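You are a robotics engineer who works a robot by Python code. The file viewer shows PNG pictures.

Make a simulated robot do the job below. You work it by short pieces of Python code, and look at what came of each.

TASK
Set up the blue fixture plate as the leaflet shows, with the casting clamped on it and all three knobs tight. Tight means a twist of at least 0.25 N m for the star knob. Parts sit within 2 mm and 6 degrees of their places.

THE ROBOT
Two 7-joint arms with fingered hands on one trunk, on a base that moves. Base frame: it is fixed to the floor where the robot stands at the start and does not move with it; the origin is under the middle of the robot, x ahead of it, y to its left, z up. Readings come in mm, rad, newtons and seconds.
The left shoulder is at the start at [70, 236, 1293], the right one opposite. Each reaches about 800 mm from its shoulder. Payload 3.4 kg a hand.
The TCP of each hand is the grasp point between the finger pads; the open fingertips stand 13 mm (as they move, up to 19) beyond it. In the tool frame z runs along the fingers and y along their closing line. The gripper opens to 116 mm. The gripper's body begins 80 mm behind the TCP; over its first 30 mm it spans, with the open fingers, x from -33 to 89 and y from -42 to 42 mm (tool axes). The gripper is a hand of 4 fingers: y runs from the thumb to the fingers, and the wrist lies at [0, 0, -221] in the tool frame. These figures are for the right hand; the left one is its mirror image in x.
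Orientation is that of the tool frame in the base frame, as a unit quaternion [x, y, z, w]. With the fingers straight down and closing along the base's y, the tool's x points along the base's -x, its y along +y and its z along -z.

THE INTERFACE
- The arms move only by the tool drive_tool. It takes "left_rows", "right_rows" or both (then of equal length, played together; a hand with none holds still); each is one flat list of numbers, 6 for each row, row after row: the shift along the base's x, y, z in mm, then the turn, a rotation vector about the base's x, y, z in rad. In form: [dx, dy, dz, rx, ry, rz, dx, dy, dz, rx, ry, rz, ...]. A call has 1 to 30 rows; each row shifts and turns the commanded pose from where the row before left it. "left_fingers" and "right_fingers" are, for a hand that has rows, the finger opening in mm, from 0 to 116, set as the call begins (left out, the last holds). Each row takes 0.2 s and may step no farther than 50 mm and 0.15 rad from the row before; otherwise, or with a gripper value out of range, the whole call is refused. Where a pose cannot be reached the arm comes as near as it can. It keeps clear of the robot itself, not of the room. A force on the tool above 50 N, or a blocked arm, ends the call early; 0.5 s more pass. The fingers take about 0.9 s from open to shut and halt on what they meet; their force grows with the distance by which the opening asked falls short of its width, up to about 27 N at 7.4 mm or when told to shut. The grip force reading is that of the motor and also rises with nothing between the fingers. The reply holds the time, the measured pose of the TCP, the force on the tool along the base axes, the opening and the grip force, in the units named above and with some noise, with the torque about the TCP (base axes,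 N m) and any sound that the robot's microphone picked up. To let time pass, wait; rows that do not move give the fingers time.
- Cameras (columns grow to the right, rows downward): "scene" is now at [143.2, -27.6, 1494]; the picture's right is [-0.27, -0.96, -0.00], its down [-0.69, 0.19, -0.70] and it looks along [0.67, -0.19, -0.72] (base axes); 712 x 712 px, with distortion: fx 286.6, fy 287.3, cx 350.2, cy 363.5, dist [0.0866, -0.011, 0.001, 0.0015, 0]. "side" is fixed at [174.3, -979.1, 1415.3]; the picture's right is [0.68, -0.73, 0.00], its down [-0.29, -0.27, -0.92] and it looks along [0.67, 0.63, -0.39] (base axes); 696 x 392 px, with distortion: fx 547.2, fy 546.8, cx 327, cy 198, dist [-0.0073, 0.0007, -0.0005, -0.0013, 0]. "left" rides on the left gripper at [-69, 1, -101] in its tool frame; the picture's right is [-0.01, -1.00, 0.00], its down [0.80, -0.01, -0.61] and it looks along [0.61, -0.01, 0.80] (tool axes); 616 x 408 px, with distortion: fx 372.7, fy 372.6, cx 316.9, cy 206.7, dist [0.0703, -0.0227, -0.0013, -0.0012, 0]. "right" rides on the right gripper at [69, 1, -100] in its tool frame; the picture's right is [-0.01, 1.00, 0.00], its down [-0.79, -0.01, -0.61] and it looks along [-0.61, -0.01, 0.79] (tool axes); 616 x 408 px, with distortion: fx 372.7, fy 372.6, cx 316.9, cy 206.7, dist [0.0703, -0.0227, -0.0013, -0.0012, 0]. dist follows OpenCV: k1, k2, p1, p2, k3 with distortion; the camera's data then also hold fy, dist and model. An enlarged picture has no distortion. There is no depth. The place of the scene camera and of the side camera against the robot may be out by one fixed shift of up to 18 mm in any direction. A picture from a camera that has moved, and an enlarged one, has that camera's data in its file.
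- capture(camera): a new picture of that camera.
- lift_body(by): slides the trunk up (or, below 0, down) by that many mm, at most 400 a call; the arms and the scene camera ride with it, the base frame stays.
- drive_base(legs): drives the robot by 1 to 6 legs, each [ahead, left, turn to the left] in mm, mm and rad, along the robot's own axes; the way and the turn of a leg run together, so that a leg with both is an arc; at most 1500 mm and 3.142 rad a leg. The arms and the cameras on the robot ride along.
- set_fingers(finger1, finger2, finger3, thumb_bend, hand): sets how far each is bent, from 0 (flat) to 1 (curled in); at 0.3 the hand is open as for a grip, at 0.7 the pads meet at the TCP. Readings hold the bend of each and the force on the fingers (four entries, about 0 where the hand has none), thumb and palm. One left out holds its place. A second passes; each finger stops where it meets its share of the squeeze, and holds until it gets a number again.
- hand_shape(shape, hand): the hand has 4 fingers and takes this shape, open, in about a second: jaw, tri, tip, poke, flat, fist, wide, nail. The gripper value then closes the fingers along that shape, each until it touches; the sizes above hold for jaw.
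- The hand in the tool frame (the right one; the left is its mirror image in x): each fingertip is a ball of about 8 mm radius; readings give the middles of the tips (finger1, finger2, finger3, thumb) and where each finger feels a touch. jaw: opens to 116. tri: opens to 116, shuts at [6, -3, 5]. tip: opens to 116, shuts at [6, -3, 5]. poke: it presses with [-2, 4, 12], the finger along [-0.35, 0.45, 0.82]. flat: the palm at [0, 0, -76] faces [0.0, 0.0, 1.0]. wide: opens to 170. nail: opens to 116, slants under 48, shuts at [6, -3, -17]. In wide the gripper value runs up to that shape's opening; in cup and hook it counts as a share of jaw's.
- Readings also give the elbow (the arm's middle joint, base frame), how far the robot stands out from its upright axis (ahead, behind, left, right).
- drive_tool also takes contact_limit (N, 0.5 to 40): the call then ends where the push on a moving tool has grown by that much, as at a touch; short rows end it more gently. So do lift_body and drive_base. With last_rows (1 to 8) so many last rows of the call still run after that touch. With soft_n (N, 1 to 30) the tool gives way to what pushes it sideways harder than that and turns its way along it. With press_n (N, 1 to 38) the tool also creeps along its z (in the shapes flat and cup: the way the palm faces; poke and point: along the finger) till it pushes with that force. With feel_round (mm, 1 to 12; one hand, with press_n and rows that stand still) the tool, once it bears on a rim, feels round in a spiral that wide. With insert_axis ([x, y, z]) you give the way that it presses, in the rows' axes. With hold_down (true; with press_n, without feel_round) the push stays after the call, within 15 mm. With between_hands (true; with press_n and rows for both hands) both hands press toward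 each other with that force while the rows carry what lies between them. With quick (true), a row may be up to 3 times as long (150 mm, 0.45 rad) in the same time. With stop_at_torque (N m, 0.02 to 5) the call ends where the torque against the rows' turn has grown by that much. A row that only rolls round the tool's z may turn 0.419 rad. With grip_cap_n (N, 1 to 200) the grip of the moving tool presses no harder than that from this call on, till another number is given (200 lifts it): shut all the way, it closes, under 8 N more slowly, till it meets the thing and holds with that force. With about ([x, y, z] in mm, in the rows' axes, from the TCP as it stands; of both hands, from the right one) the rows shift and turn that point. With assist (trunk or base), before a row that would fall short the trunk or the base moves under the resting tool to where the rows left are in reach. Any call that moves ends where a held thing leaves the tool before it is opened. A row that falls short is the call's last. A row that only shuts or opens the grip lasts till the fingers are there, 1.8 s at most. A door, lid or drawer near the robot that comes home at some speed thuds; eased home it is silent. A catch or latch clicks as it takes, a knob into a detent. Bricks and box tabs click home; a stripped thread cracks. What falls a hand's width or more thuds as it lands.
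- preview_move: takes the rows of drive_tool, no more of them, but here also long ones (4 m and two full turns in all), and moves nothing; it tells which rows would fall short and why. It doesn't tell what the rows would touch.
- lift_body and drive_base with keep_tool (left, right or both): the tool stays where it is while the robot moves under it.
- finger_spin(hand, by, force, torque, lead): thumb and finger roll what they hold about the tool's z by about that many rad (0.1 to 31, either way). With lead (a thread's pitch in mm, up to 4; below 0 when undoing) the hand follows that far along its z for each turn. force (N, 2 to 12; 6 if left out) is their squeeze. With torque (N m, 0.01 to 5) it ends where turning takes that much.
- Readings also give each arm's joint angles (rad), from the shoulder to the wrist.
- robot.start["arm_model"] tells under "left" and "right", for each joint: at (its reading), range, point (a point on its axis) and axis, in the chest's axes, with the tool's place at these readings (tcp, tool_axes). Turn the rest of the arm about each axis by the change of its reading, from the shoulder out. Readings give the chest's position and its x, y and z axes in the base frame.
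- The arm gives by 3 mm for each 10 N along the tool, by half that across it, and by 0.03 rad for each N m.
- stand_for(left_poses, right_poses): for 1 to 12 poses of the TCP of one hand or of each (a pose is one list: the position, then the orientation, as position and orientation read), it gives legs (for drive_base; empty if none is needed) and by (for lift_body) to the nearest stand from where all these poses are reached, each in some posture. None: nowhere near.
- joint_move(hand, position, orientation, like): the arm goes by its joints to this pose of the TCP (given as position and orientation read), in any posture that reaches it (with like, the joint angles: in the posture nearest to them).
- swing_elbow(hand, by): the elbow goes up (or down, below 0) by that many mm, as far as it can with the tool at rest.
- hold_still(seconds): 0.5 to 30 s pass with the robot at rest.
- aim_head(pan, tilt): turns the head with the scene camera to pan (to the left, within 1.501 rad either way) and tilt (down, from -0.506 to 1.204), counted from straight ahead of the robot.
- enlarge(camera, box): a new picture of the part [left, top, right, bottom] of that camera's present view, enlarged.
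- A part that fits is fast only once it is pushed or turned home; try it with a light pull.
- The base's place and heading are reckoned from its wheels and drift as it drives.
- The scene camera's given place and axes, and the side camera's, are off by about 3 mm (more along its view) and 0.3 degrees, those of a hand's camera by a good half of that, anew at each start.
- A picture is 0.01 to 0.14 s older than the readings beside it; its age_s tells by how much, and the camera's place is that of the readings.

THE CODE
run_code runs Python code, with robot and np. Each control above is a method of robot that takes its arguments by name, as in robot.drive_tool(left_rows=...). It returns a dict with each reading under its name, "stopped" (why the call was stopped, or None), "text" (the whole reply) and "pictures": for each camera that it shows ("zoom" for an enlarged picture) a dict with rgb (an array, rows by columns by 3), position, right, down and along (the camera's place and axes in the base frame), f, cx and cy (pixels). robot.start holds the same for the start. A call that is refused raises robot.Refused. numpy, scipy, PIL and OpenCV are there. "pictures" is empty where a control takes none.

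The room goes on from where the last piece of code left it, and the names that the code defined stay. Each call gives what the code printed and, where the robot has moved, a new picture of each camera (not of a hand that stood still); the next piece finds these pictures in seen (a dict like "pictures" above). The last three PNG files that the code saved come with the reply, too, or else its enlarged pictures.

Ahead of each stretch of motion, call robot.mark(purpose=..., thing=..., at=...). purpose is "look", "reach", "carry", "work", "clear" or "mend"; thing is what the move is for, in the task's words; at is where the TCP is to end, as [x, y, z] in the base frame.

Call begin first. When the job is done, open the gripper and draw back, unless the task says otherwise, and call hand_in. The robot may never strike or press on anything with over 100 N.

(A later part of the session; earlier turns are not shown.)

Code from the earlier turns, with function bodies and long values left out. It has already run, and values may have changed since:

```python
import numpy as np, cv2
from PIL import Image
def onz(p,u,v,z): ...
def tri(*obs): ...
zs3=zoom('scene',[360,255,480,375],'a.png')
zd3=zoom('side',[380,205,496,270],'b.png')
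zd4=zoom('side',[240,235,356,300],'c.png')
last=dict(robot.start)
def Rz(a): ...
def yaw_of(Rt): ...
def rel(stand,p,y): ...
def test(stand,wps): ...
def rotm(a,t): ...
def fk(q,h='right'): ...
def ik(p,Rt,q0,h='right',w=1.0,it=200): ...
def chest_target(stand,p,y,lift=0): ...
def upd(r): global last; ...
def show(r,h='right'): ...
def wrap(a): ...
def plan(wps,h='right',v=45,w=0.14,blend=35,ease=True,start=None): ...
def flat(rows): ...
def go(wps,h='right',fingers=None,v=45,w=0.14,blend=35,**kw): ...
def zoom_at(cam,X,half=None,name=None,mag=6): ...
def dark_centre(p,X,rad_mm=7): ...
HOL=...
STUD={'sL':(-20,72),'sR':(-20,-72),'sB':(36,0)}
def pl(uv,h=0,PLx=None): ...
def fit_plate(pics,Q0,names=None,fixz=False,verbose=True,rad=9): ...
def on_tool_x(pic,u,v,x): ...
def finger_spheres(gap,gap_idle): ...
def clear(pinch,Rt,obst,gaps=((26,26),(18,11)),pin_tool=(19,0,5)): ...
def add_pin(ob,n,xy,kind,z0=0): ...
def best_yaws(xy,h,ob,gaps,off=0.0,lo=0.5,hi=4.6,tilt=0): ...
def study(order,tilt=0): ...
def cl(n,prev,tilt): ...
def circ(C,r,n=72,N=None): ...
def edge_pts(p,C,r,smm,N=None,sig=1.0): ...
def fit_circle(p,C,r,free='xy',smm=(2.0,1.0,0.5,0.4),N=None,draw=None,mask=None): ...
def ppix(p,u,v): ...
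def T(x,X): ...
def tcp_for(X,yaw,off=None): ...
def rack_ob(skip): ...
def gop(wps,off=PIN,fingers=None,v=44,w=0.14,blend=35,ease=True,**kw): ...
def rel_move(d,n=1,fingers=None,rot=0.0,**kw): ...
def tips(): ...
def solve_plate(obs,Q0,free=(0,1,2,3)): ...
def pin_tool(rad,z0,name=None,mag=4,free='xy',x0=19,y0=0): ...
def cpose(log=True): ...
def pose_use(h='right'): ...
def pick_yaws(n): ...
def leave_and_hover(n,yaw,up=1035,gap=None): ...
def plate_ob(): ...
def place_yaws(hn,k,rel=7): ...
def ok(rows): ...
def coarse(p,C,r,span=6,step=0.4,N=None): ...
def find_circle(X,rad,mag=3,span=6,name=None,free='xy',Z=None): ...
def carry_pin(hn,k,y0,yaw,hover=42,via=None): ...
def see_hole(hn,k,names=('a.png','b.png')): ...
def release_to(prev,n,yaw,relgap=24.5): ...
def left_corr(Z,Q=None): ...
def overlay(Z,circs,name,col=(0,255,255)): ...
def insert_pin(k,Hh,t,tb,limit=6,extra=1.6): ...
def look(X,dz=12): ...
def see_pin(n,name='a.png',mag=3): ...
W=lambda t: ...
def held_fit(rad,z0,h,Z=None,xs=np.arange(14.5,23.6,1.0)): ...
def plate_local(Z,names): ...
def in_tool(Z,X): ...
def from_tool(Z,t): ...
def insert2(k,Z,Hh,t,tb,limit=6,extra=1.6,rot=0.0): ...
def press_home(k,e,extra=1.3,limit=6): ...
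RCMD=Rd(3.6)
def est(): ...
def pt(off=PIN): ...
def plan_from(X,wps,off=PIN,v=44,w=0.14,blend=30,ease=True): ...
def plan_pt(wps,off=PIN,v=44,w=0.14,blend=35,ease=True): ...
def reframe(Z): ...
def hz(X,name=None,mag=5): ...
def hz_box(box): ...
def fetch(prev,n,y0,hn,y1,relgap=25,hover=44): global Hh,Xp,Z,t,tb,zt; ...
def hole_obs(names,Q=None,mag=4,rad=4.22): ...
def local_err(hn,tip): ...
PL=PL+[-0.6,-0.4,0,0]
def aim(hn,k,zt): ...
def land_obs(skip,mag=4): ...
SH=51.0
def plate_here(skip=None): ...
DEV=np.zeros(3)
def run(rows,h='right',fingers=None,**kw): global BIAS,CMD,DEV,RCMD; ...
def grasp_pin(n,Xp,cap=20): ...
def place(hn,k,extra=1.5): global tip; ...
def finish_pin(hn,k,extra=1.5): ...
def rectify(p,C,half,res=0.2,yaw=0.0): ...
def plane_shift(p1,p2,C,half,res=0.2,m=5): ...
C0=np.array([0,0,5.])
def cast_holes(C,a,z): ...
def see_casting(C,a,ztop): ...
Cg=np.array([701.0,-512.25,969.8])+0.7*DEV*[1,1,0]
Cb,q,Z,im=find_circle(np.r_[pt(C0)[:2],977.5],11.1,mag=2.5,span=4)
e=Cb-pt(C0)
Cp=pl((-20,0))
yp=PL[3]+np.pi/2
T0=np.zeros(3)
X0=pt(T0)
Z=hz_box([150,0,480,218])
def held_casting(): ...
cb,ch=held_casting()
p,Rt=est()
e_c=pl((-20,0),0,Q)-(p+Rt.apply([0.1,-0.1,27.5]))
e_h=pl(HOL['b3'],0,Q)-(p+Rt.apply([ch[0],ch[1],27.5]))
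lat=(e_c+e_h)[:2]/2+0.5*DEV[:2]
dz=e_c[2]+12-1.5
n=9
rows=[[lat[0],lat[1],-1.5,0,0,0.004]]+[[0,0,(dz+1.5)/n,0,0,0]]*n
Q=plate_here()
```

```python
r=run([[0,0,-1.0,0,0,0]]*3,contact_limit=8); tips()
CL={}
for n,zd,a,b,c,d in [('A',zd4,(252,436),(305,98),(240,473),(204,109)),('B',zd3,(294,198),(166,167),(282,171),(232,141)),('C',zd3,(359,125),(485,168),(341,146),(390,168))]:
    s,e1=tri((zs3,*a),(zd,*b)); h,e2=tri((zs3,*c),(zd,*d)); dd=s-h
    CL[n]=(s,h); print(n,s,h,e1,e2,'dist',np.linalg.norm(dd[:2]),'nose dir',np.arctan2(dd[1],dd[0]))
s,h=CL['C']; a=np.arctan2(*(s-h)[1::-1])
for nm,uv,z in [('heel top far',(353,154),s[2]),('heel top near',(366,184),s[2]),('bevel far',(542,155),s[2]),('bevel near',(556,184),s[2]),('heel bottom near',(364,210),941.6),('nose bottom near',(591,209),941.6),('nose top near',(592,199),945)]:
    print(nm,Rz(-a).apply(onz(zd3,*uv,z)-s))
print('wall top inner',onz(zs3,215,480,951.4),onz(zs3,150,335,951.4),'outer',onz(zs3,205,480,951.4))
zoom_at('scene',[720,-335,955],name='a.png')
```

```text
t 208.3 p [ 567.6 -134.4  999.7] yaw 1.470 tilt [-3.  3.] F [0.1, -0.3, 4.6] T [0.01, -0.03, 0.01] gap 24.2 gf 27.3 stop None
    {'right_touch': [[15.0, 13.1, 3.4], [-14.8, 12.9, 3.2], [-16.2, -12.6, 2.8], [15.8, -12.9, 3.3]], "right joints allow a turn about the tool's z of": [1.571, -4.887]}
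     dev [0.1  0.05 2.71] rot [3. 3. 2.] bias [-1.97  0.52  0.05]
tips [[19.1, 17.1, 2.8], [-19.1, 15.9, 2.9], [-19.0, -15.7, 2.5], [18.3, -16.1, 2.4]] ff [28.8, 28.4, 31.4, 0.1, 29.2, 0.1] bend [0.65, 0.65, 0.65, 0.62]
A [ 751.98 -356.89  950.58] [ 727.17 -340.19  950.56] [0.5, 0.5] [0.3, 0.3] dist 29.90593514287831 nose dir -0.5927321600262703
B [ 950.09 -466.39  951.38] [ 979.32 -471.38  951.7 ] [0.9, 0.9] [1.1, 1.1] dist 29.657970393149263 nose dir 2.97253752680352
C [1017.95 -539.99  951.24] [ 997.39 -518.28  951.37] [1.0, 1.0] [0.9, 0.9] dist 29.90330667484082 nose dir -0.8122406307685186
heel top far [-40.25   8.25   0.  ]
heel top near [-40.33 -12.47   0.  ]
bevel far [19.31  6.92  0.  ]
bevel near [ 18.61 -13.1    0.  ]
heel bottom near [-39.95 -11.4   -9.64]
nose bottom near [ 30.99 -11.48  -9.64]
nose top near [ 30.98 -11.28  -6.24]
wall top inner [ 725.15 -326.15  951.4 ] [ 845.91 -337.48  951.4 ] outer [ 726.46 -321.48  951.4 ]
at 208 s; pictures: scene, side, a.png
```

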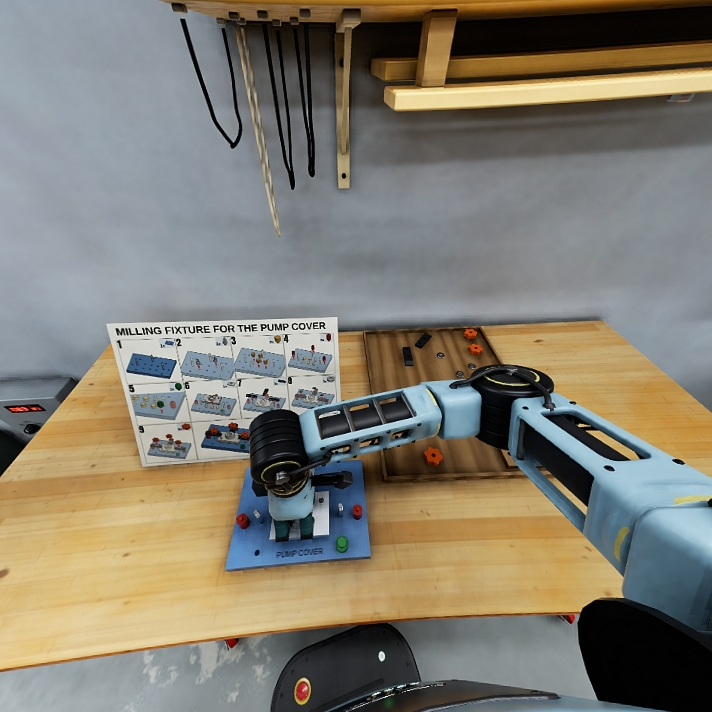

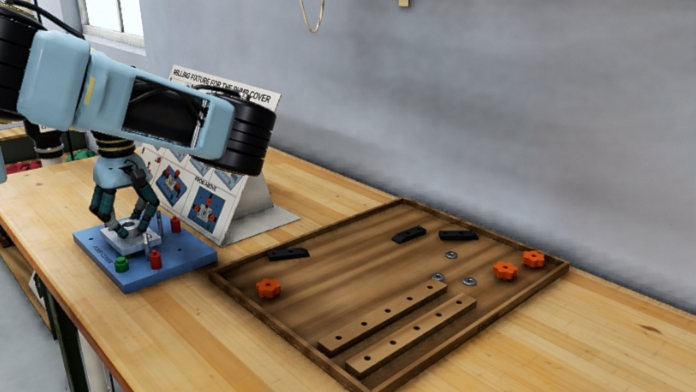

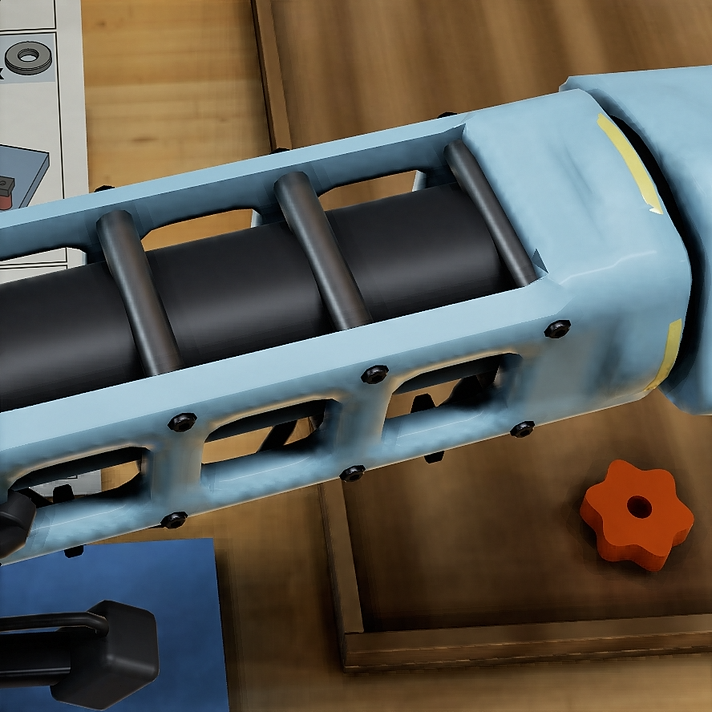

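```python
BIAS=np.array([-1.9,0.5,-0.45])
PINF=np.array([-19,0,5.])
FLOOR=947.6
OFF=np.array([0.3,2.3,6.3,0.0])
sA=T(OFF,CL['A'][0]); aA=-0.593; yA=aA+np.pi
robot.mark(purpose='clear',thing='casting',at=[567,-134,1050])
run([[0,0,0,0,0,0],[0,0,8,0,0,0],[0,0,18,0,0,0],[0,0,22,0,0,0]],fingers=38)
robot.mark(purpose='reach',thing='first clamp',at=[769,-366,961])
X0=pt(PINF); G=sA+Rz(aA).apply([2,0,0])
rows=plan_pt([([X0[0],X0[1],1050],None),([635,-275,1050],2.1),([G[0],G[1],1020],yA),([G[0],G[1],FLOOR+34],yA)],off=PINF,blend=30)
if ok(rows): run(rows,fingers=25)
def see_clamp(s,a,name='a.png',mag=4,span=4):
    S,q1,Z1,im1=find_circle(s,4.6,mag=mag,span=span); f1=fit_circle(Z1,S,4.6,'xyr',smm=(0.5,0.4))
    Hx,q2,Z2,im2=find_circle(S-Rz(a).apply([30,0,0]),3.5,mag=mag,span=3); f2=fit_circle(Z2,Hx,3.5,'xyr',smm=(0.5,0.4))
    d=S-Hx; print('stud hole',S,q1,f1,'heel',Hx,q2,f2,'dist %.2f az %.4f'%(np.linalg.norm(d),np.arctan2(d[1],d[0])))
    g=lambda i:np.clip(255*(i/255.)**0.55,0,255).astype(np.uint8)
    Image.fromarray(np.hstack([g(im1),g(im2)])).save(name); return S,Hx
S_,H_=see_clamp(np.r_[sA[:2],FLOOR+10],aA)
zoom_at('side',sA,name='b.png'); zoom_at('left',pl((-20,0),20),name='c.png',mag=4)
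```

```text
t 211.2 p [ 566.3 -135.2 1043. ] yaw 1.470 tilt [-3.  3.] F [0.3, 0.2, 0.2] T [-0.02, 0.01, -0.01] gap 39.4 gf 0.0 stop None
    {"right joints allow a turn about the tool's z of": [1.396, -4.887]}
     dev [-0.63 -0.1  -1.6 ] rot [3. 3. 2.] bias [-2.01  0.48 -0.73]
t 214.8 p [ 769.2 -367.4  986.8] yaw 2.551 tilt [-3. -3.] F [-0.1, 0.4, -0.8] T [0.0, 0.01, 0.0] gap 24.9 gf 0.1 stop None
    {"right joints allow a turn about the tool's z of": [3.142, -2.793]}
     dev [ 0.33 -1.01  0.03] rot [-3.  3.  3.] bias [-1.95  0.3  -0.73]
stud hole [ 750.78 -353.02  957.6 ] 1.0 (array([ 750.77, -353.01,  957.6 ,    4.64]), 0.99) heel [ 725.96 -336.39  957.6 ] 0.97 (array([ 725.92, -336.34,  957.6 ,    3.57]), 1.0) dist 29.88 az -0.5903
at 215 s; pictures: scene, right, side, a.png, b.png, c.png
```

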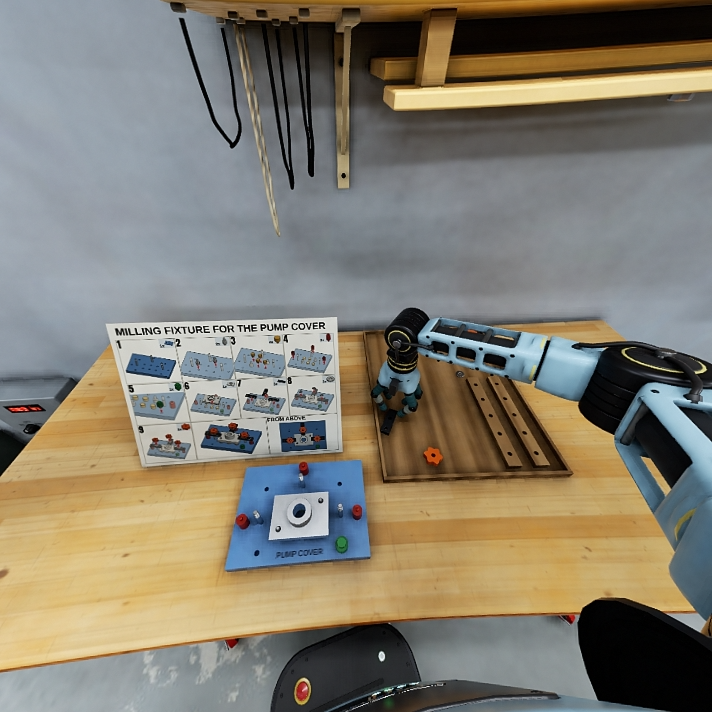

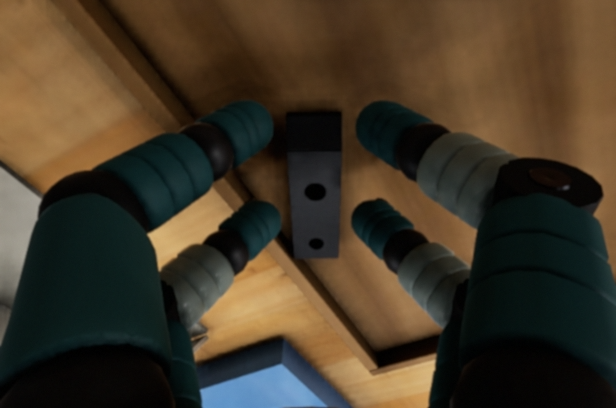

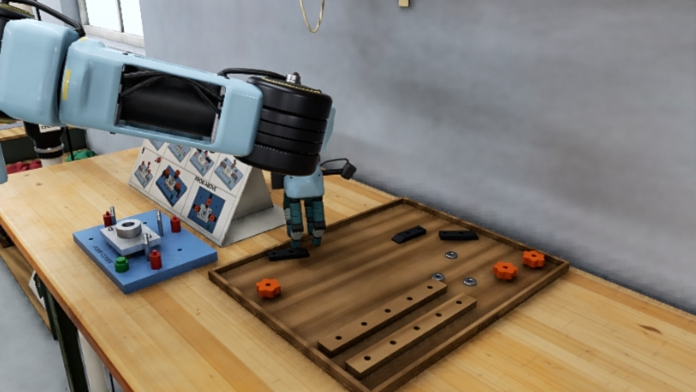

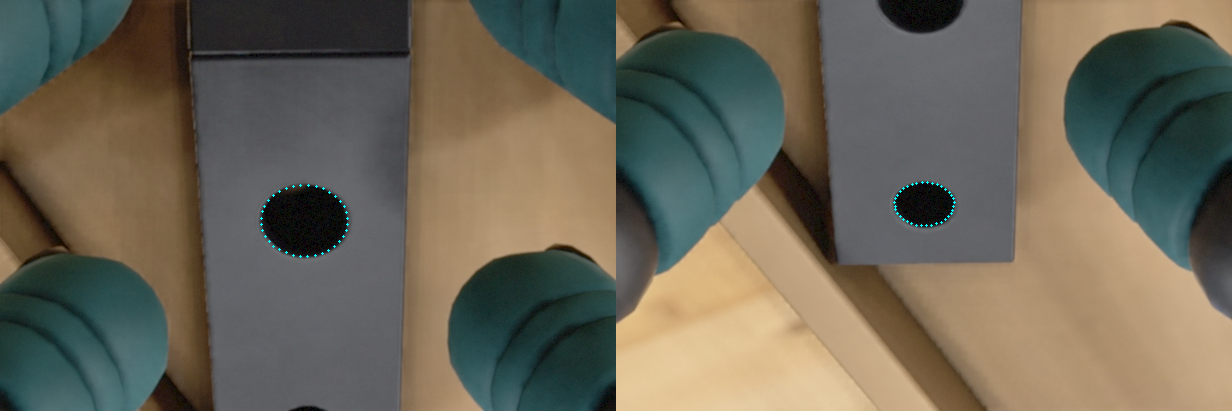

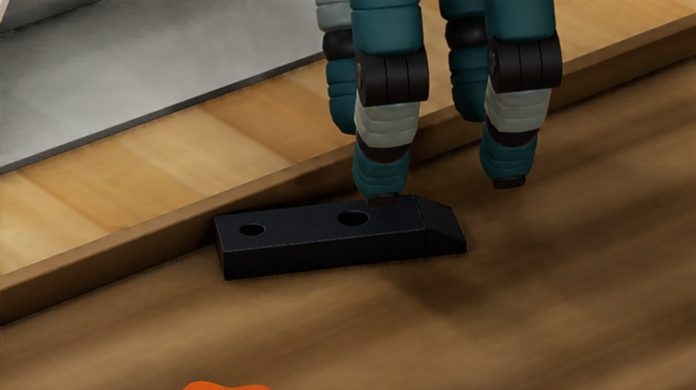

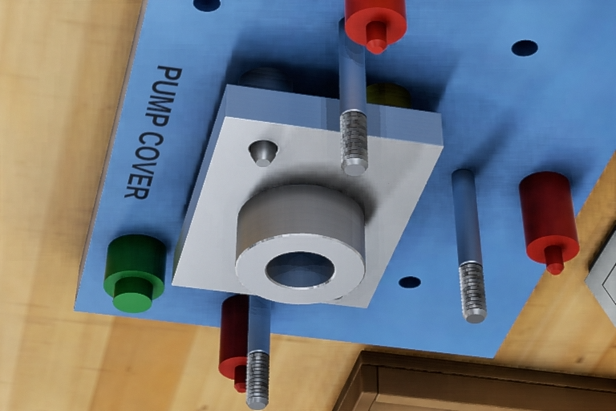

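```python
aA=-0.590; G=S_+Rz(aA).apply([2,-0.4,0])+0.6*DEV*[1,1,0]
d=np.r_[G[:2],FLOOR+13]-pt(PINF); n=5
r=run([np.r_[np.r_[d[:2],0]/2*(i<2)+[0,0,d[2]/n],0,0,0] for i in range(n)],contact_limit=3)
S_,H_=see_clamp(S_,aA,span=3); print('in tool',RCMD.inv().apply(S_-est()[0]))
e=S_+Rz(aA).apply([2,-0.3,0])-pt(PINF); print(e)
if not r['stopped'] and np.linalg.norm(e[:2])<2:
    r=run([[e[0]*.8,e[1]*.8,-2,0,0,0]]+[[0,0,-1.5,0,0,0]]*3,contact_limit=5); tips()
zoom_at('side',sA,name='b.png')
```

```text
t 216.3 p [ 768.2 -364.8  966.5] yaw 2.551 tilt [-3. -3.] F [0.6, 0.3, -0.8] T [0.0, 0.0, -0.01] gap 24.9 gf 0.0 stop None
    {"right joints allow a turn about the tool's z of": [3.142, -2.793]}
     dev [-0.23 -0.54  0.48] rot [-3.  3.  3.] bias [-1.99  0.21 -0.64]
stud hole [ 752.29 -353.66  957.6 ] 1.0 (array([ 752.3 , -353.65,  957.6 ,    4.62]), 1.0) heel [ 727.77 -337.28  957.6 ] 1.0 (array([ 727.76, -337.27,  957.6 ,    3.53]), 1.0) dist 29.49 az -0.5888
in tool [-19.92  -1.21   8.08]
[ 1.41  0.15 -3.08]
t 217.5 p [ 768.5 -365.   960.6] yaw 2.551 tilt [-3. -3.] F [-0.1, -0.1, 1.2] T [0.05, 0.01, 0.01] gap 24.9 gf 0.0 stop None
    {'right_touch': [None, [-18.2, 22.7, 14.4], None, None], "right joints allow a turn about the tool's z of": [3.142, -2.793]}
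     dev [-0.51  0.68  1.04] rot [-3.  3.  3.] bias [-2.08  0.33 -0.46]
tips [[18.6, 19.7, 3.9], [-18.3, 20.2, 4.4], [-19.3, -21.3, 4.5], [19.0, -20.8, 5.6]] ff [0.0, 0.3, 0.1, 0.0, 0.0, 0.0] bend [0.62, 0.61, 0.61, 0.62]
at 218 s; pictures: scene, right, side, a.png, b.png
```

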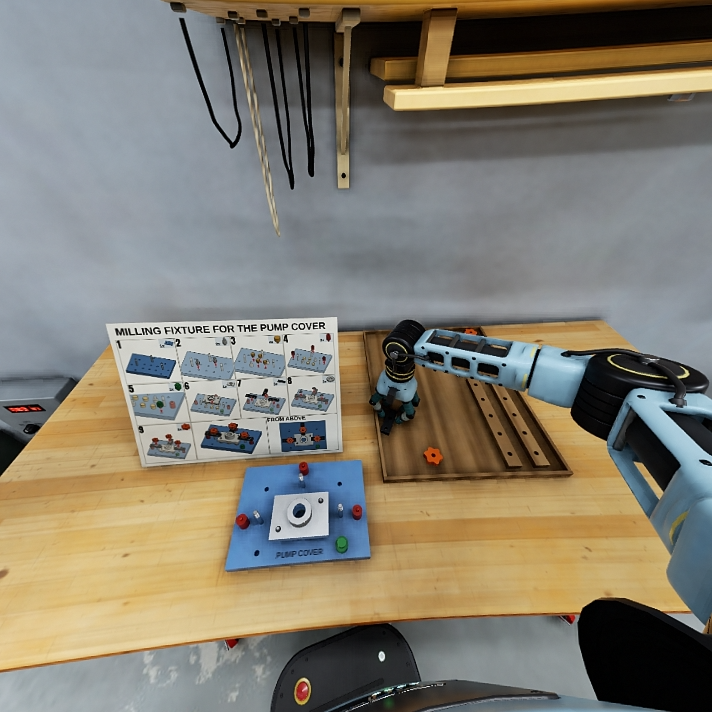

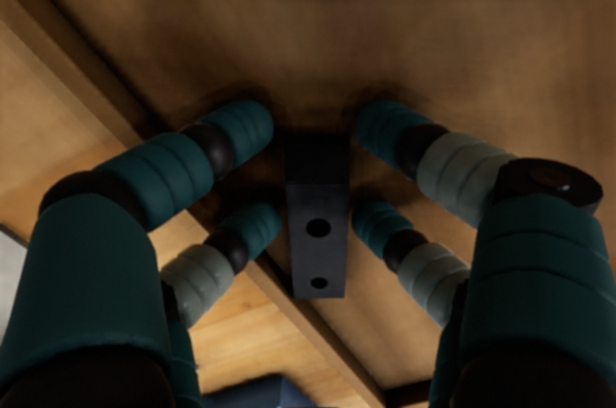

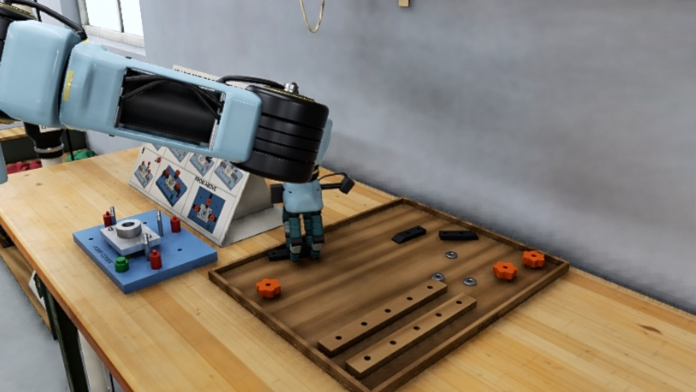

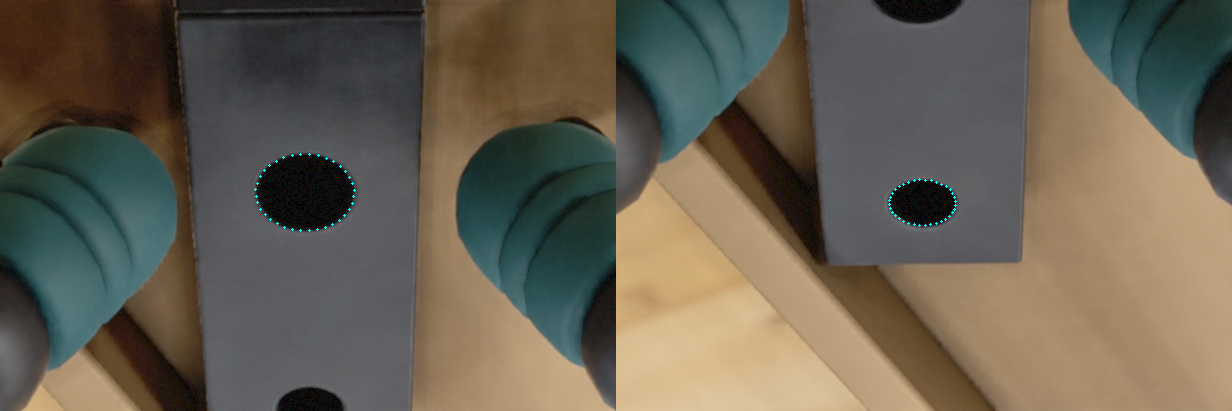

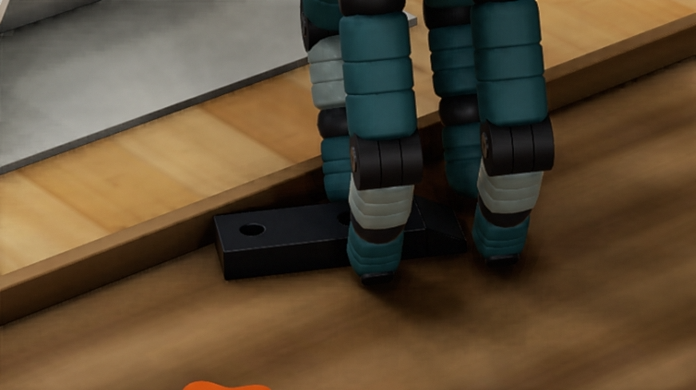

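```python
r=run([[0,0,-1.5,0,0,0],[0,0,0,0,0,0],[0,0,0,0,0,0],[0,0,0,0,0,0]],fingers=8,grip_cap_n=14); tips(); BIAS=np.array([-2.0,0.3,-0.55])
robot.mark(purpose='carry',thing='first clamp onto the left stud',at=[573,-82,998])
if min(last['right_finger forces'][1:3])>3:
    r=run([[0.5,-1,3,0,0,0],[0.5,-1,6,0,0,0],[0,0,8,0,0,0]]); tips()
p,Rt=est()
S_,H_=see_clamp(p+Rt.apply([-21,0,2.5]),aA,span=3); print('in tool',Rt.inv().apply(S_-p),Rt.inv().apply(H_-p))
zoom_at('side',sA+[0,0,15],name='b.png')
```

```text
t 218.7 p [ 768.6 -365.5  960. ] yaw 2.551 tilt [-6. -5.] F [-1.2, -0.3, 3.6] T [-0.01, 0.1, 0.0] gap 13.1 gf 13.9 stop None
    {'left_mean force': [0.15, -0.15, -0.04], 'right_mean force': [-0.86, -0.36, 4.26], 'right_touch': [None, [-17.9, 12.4, 7.6], [-18.5, -11.0, 5.5], None], "right joints allow a turn about the tool's z of": [3.142, -2.793]}
     dev [-0.35 -0.25  1.27] rot [-5.  6.  3.] bias [-2.15  0.28 -0.24]
tips [[19.0, 3.9, -0.6], [-19.2, 16.0, 4.6], [-19.2, -15.7, 3.8], [18.9, -6.9, 1.4]] ff [0.0, 16.2, 13.4, 0.0, 0.1, 0.0] bend [0.73, 0.64, 0.64, 0.67]
t 219.9 p [ 770.8 -367.4  974.4] yaw 2.551 tilt [-1. -4.] F [0.3, 0.8, -1.2] T [-0.01, -0.03, -0.02] gap 13.1 gf 14.0 stop None
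    {'right_touch': [None, [-19.7, 10.6, 4.9], [-19.2, -11.0, 3.9], None], "right joints allow a turn about the tool's z of": [3.142, -2.793]}
     dev [ 0.27 -0.25 -0.21] rot [-4.  1.  3.] bias [-1.95  0.26 -0.59]
tips [[19.0, 3.9, -0.6], [-19.2, 16.0, 4.6], [-19.2, -15.7, 3.8], [18.0, -7.4, 1.2]] ff [0.0, 12.8, 12.8, 0.0, 0.1, 0.1] bend [0.73, 0.65, 0.64, 0.67]
stud hole [ 753.06 -355.85  972.24] 0.62 (array([ 753.22, -356.08,  972.24,    4.36]), 0.9) heel [ 731.26 -341.2   972.24] 0.58 (array([ 731.49, -341.49,  972.24,    3.2 ]), 0.9) dist 26.26 az -0.5916
in tool [-20.88  -0.13   2.5 ] [-47.14  -0.09   2.5 ]
at 220 s; pictures: scene, right, side, a.png, b.png
```

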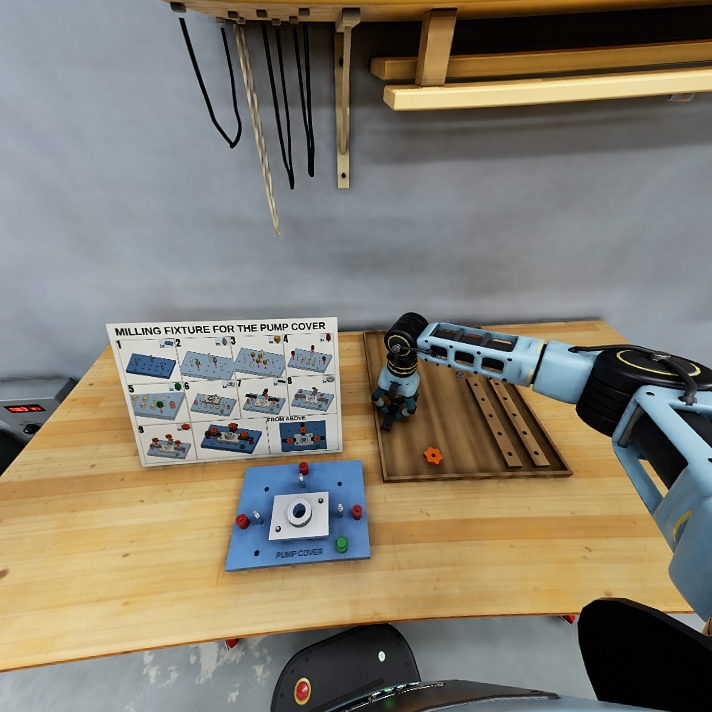

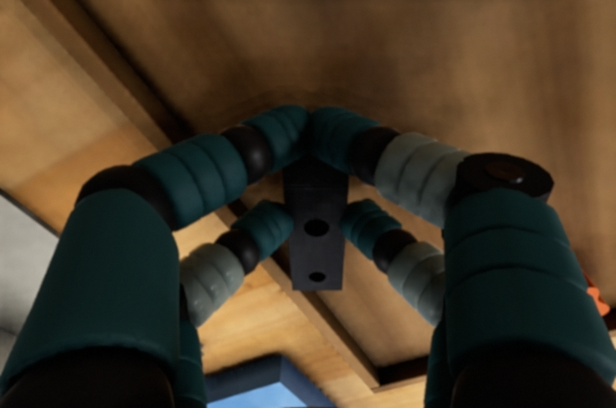

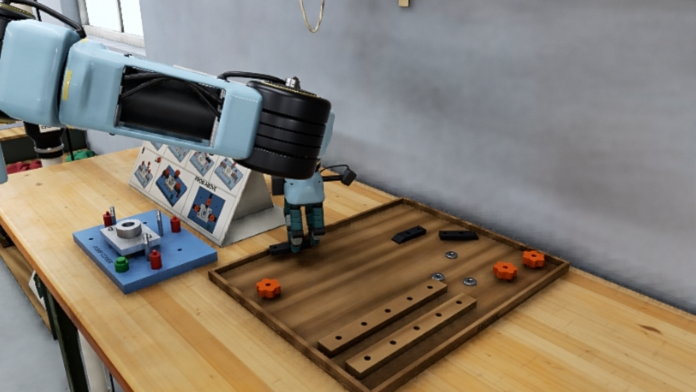

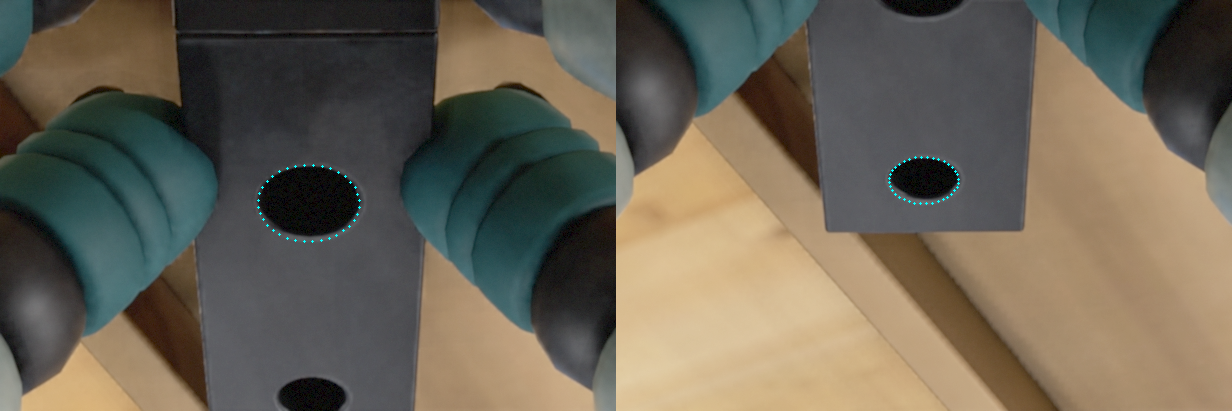

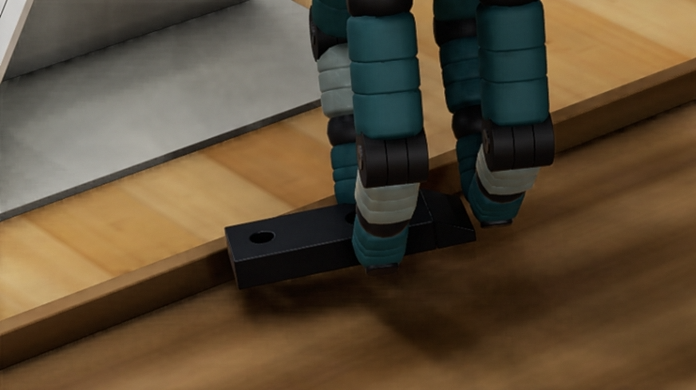

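```python
robot.mark(purpose='mend',thing='first clamp: set it clear of the tray wall and grip with four fingers',at=[745,-372,960])
r=run([[-1,-8,0,0,0,0],[-1,-10,-2,0,0,0],[0,-3,-5,0,0,0],[0,0,-4,0,0,0],[0,0,-2.5,0,0,0]])
r=run([[0,0,0,0,0,0]],fingers=28); tips()
p,Rt=est()
S_,H_=see_clamp(np.r_[pt([-21,0,0])[:2],FLOOR+10],aA,span=3); print('in tool',Rt.inv().apply(S_-p),Rt.inv().apply(H_-p))
```

```text
t 221.4 p [ 768.1 -388.6  960.3] yaw 2.551 tilt [-3. -3.] F [-0.1, 0.3, -1.1] T [0.01, -0.02, 0.01] gap 13.1 gf 14.4 stop None
    {'right_touch': [None, [-19.4, 11.4, 5.2], [-18.5, -10.4, 3.6], None], "right joints allow a turn about the tool's z of": [3.316, -2.793]}
     dev [-0.02 -0.07 -0.95] rot [-3.  3.  3.] bias [-1.95  0.24 -0.76]
t 222.6 p [ 768.1 -388.7  960.6] yaw 2.551 tilt [-3. -3.] F [1.1, 0.2, 0.5] T [0.0, 0.02, -0.03] gap 27.7 gf 0.0 stop None
    {'left_mean force': [0.3, 0.0, 0.25], 'right_mean force': [-0.06, 0.04, -0.51], "right joints allow a turn about the tool's z of": [3.316, -2.793]}
tips [[19.2, 22.0, 3.8], [-18.6, 21.9, 4.7], [-18.5, -22.7, 4.0], [18.7, -20.9, 4.8]] ff [0.0, 0.0, 0.0, 0.1, 0.1, 0.1] bend [0.61, 0.6, 0.6, 0.61]
stud hole [ 751.62 -377.32  957.6 ] 1.0 (array([ 751.62, -377.3 ,  957.6 ,    4.65]), 0.99) heel [ 727.02 -360.71  957.6 ] 1.0 (array([ 727.  , -360.67,  957.6 ,    3.55]), 0.99) dist 29.68 az -0.5938
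in tool [-20.15  -0.06   3.47] [-49.84  -0.08   3.47]
at 223 s; pictures: scene, right, side, a.png
```

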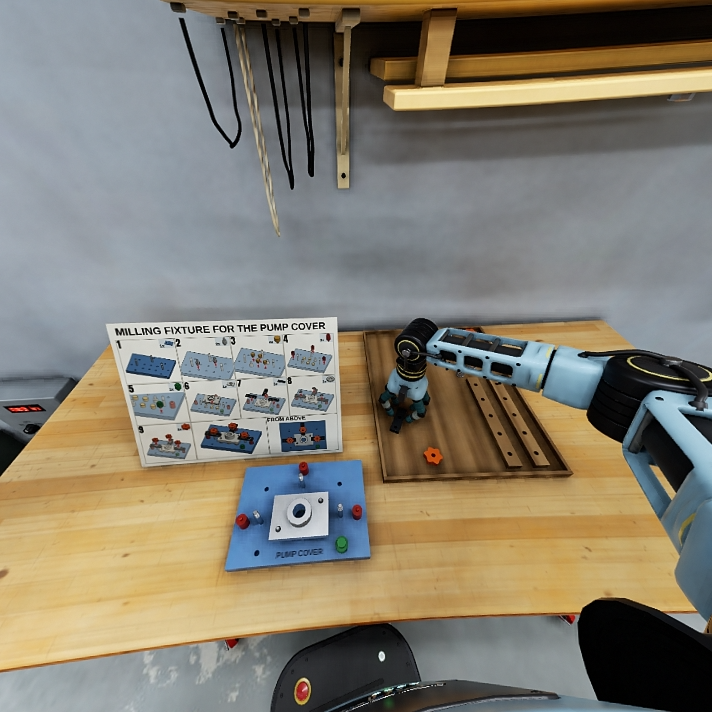

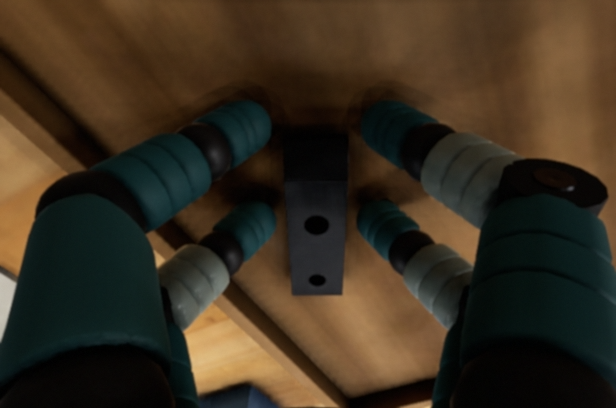

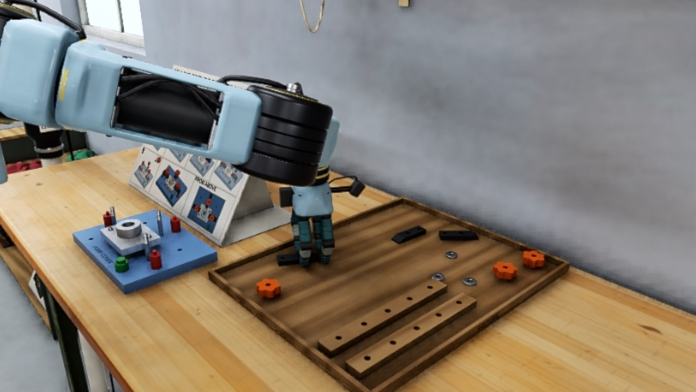

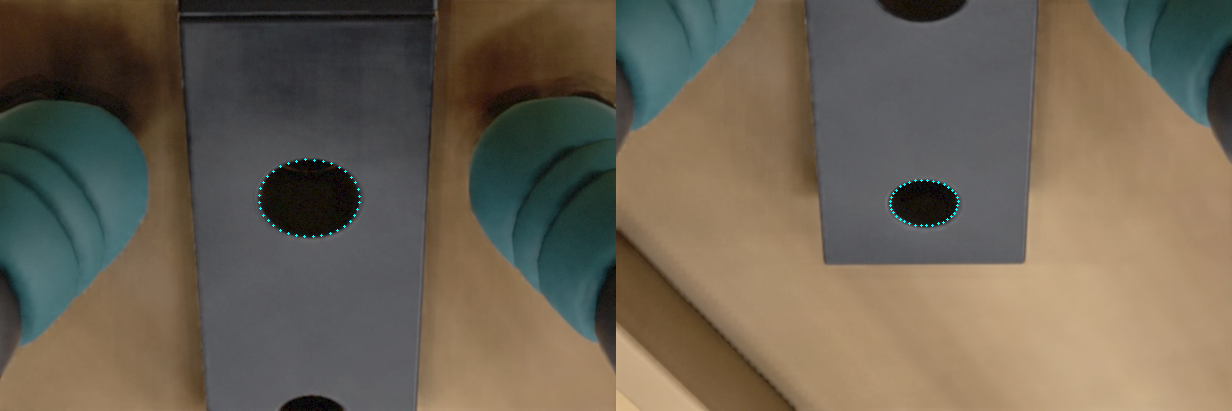

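```python
ux=RCMD.apply([1,0,0]); d=-27*ux
r=run([np.r_[d*0.2+[0,0,1.5],0,0,0],np.r_[d*0.35,0,0,0],np.r_[d*0.3,0,0,0],np.r_[d*0.15+[0,0,-2.0],0,0,0]])
b0=BIAS.copy()
r=run([[0,0,-1.6,0,0,0],[0,0,0,0,0,0],[0,0,0,0,0,0],[0,0,0,0,0,0]],fingers=8,grip_cap_n=22); tips(); BIAS=b0
robot.mark(purpose='carry',thing='first clamp onto the left stud',at=[576,-56,998])
if min(np.array(last['right_finger forces'])[[0,1,2,4]])>2:
    r=run([[0,0,4,0,0,0],[0,0,8,0,0,0],[0,0,8,0,0,0]]); tips()
p,Rt=est()
S_,H_=see_clamp(p+Rt.apply([7,0,2.5]),aA,span=3); print('in tool',Rt.inv().apply(S_-p),Rt.inv().apply(H_-p))
zoom_at('side',S_,name='b.png')
```

```text
t 224.0 p [ 743.8 -373.3  963.5] yaw 2.551 tilt [-2. -1.] F [0.2, -0.4, 1.0] T [0.01, 0.01, -0.06] gap 27.4 gf 0.0 stop None
    {"right joints allow a turn about the tool's z of": [3.142, -2.793]}
     dev [-1.65 -0.38  1.19] rot [-1.  2.  3.] bias [-2.25  0.18 -0.55]
t 225.0 p [ 744.6 -373.1  959.9] yaw 2.551 tilt [-3. -3.] F [1.0, -0.7, -0.6] T [-0.02, 0.02, -0.01] gap 19.7 gf 22.4 stop None
    {'left_mean force': [0.09, -0.15, -0.31], 'right_mean force': [-0.05, -0.2, 0.66], 'right_touch': [[19.3, 10.9, 4.3], [-19.3, 10.8, 4.0], [-18.7, -11.1, 3.9], [19.4, -11.1, 4.1]], "right joints allow a turn about the tool's z of": [3.142, -2.793]}
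     dev [-0.43  0.32  0.33] rot [-3.  3.  3.] bias [-2.32  0.23 -0.49]
tips [[18.9, 15.6, 4.1], [-19.5, 16.4, 4.3], [-18.7, -16.6, 4.5], [19.0, -15.0, 2.5]] ff [20.2, 19.8, 19.9, 0.0, 19.9, 0.1] bend [0.65, 0.65, 0.65, 0.63]
t 226.1 p [ 744.5 -373.1  980.5] yaw 2.551 tilt [-2. -1.] F [-0.8, -0.7, -0.8] T [0.0, -0.05, -0.01] gap 19.7 gf 22.3 stop None
    {'right_touch': [[19.3, 11.6, 4.4], [-19.0, 11.3, 4.2], [-18.7, -11.5, 5.1], [19.5, -11.7, 5.1]], "right joints allow a turn about the tool's z of": [3.142, -2.793]}
     dev [-1.03  0.45  0.95] rot [-1.  2.  3.] bias [-2.43  0.26 -0.38]
tips [[18.9, 15.6, 4.1], [-19.5, 16.4, 4.3], [-18.7, -16.6, 4.5], [19.0, -15.0, 2.5]] ff [20.0, 19.8, 19.9, 0.0, 19.9, 0.0] bend [0.65, 0.65, 0.65, 0.63]
stud hole [ 751.43 -378.09  976.85] 0.81 (array([ 751.31, -378.06,  976.85,    4.72]), 0.99) heel [ 726.8  -361.09  976.85] 0.83 (array([ 726.73, -361.  ,  976.85,    3.66]), 1.0) dist 29.93 az -0.6042
in tool [7.52 0.43 2.5 ] [-22.41   0.1    2.5 ]
at 226 s; pictures: scene, right, side, a.png, b.png
```

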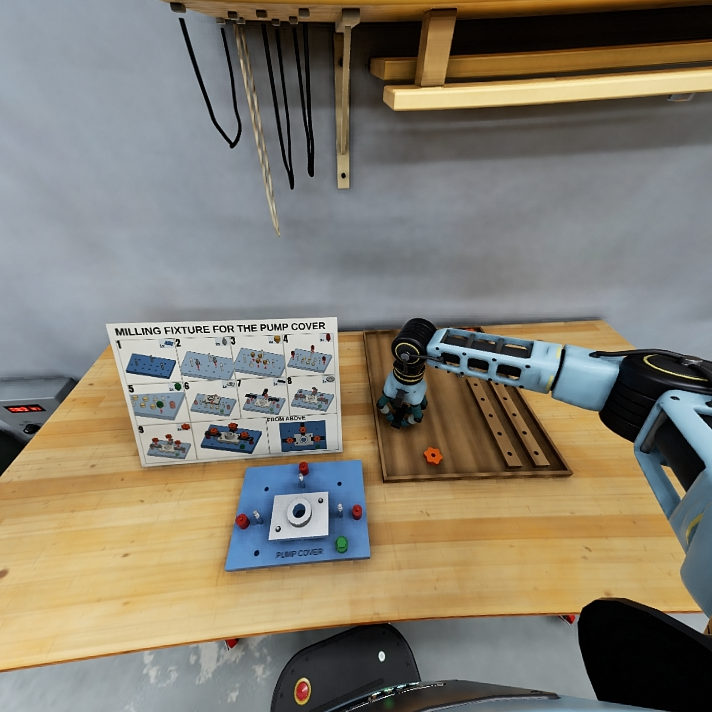

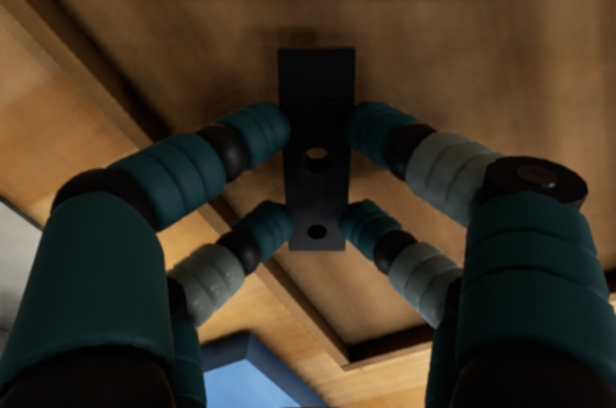

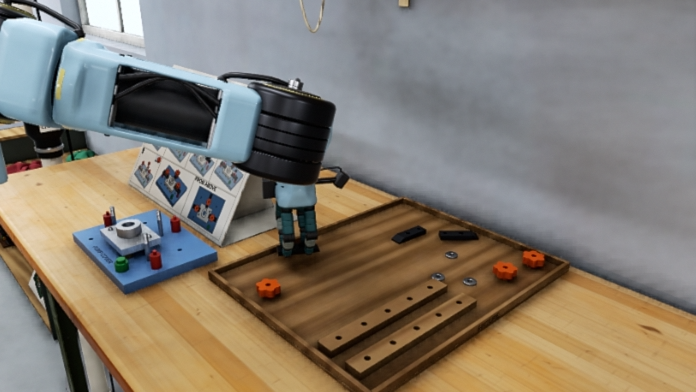

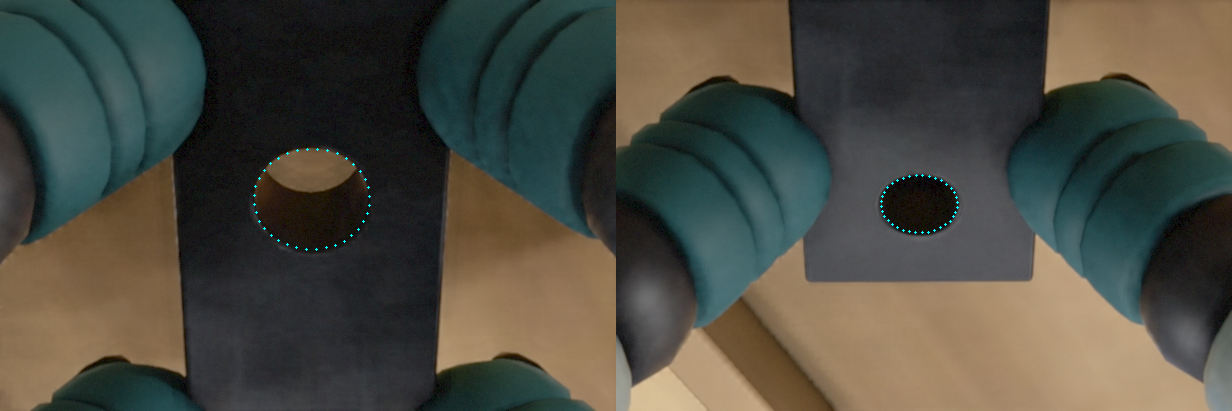

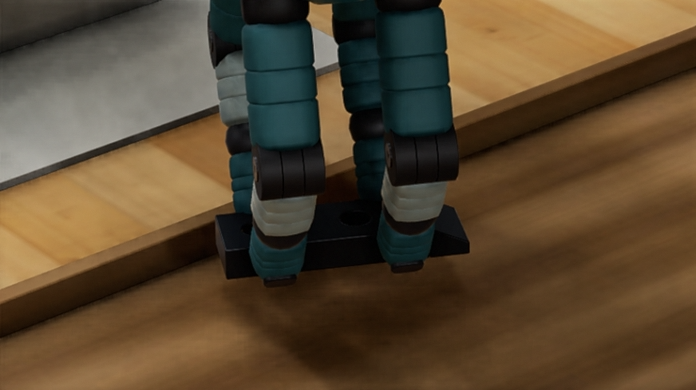

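```python
SHT=np.array([7.5,0.43,12.5]); HHT=np.array([-22.4,0.1,12.5])
EXTRA=[('bore',(-20,0),42,11.1)]
St=pl(STUD['sL'],SH); X0=pt(SHT); yL=1.476
rows=plan_pt([([X0[0],X0[1]+3,1030],None),([650,-270,1042],2.2),([St[0],St[1],1042],yL),(St+[0,0,7],yL)],off=SHT,v=42,blend=25)
if ok(rows): run(rows); tips()
def held_clamp(sx,hx,name='a.png'):
    p,Rt=est(); az=yaw_of(Rt)+np.pi+(0 if sx>hx else np.pi)
    S_,H_=see_clamp(p+Rt.apply([sx,0.3,2.5]),az,span=2,name=name); a,b=Rt.inv().apply(S_-p),Rt.inv().apply(H_-p); print('in tool',a,b); return a+[0,0,10],b+[0,0,10]
SHT,HHT=held_clamp(7.5,-22.4)
Q=plate_here(); print('stud err',pl(STUD['sL'],SH,Q)-pt(SHT),'heel err',pl(HOL['hL'],32,Q)-pt(HHT))
look(St,0)
```

```text
t 229.1 p [ 577.5  -54.8 1030.7] yaw 1.476 tilt [-8.  0.] F [0.4, -0.3, -0.6] T [-0.02, -0.01, -0.05] gap 19.5 gf 22.8 stop None
    {'right_touch': [[19.4, 11.4, 3.5], [-18.6, 11.1, 4.8], [-19.1, -11.3, 4.1], [18.4, -10.5, 4.0]], "right joints allow a turn about the tool's z of": [1.396, -4.712]}
     dev [ 0.83  1.15 -0.46] rot [0. 8. 0.] bias [-2.28  0.46 -0.46]
tips [[18.9, 15.6, 4.1], [-19.5, 16.4, 4.3], [-18.7, -16.6, 4.5], [19.0, -15.0, 2.5]] ff [19.3, 19.8, 19.9, 0.0, 19.2, 0.0] bend [0.65, 0.65, 0.65, 0.63]
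stud hole [ 575.43  -62.89 1028.32] 0.99 (array([ 575.41,  -62.85, 1028.32,    4.66]), 0.97) heel [ 578.71  -33.   1028.32] 0.81 (array([ 578.56,  -32.85, 1028.32,    3.67]), 0.9) dist 30.07 az -1.6801
in tool [7.7  0.27 2.5 ] [-22.37  -0.16   2.5 ]
['hFL', 'hBL'] plate shift [-0.6  -0.51  1.31] res 0.2
stud err [-0.88 -0.51 -5.61] heel err [ -0.97  -0.57 -24.61]
at 229 s; pictures: scene, right, side, a.png, b.png, c.png
```

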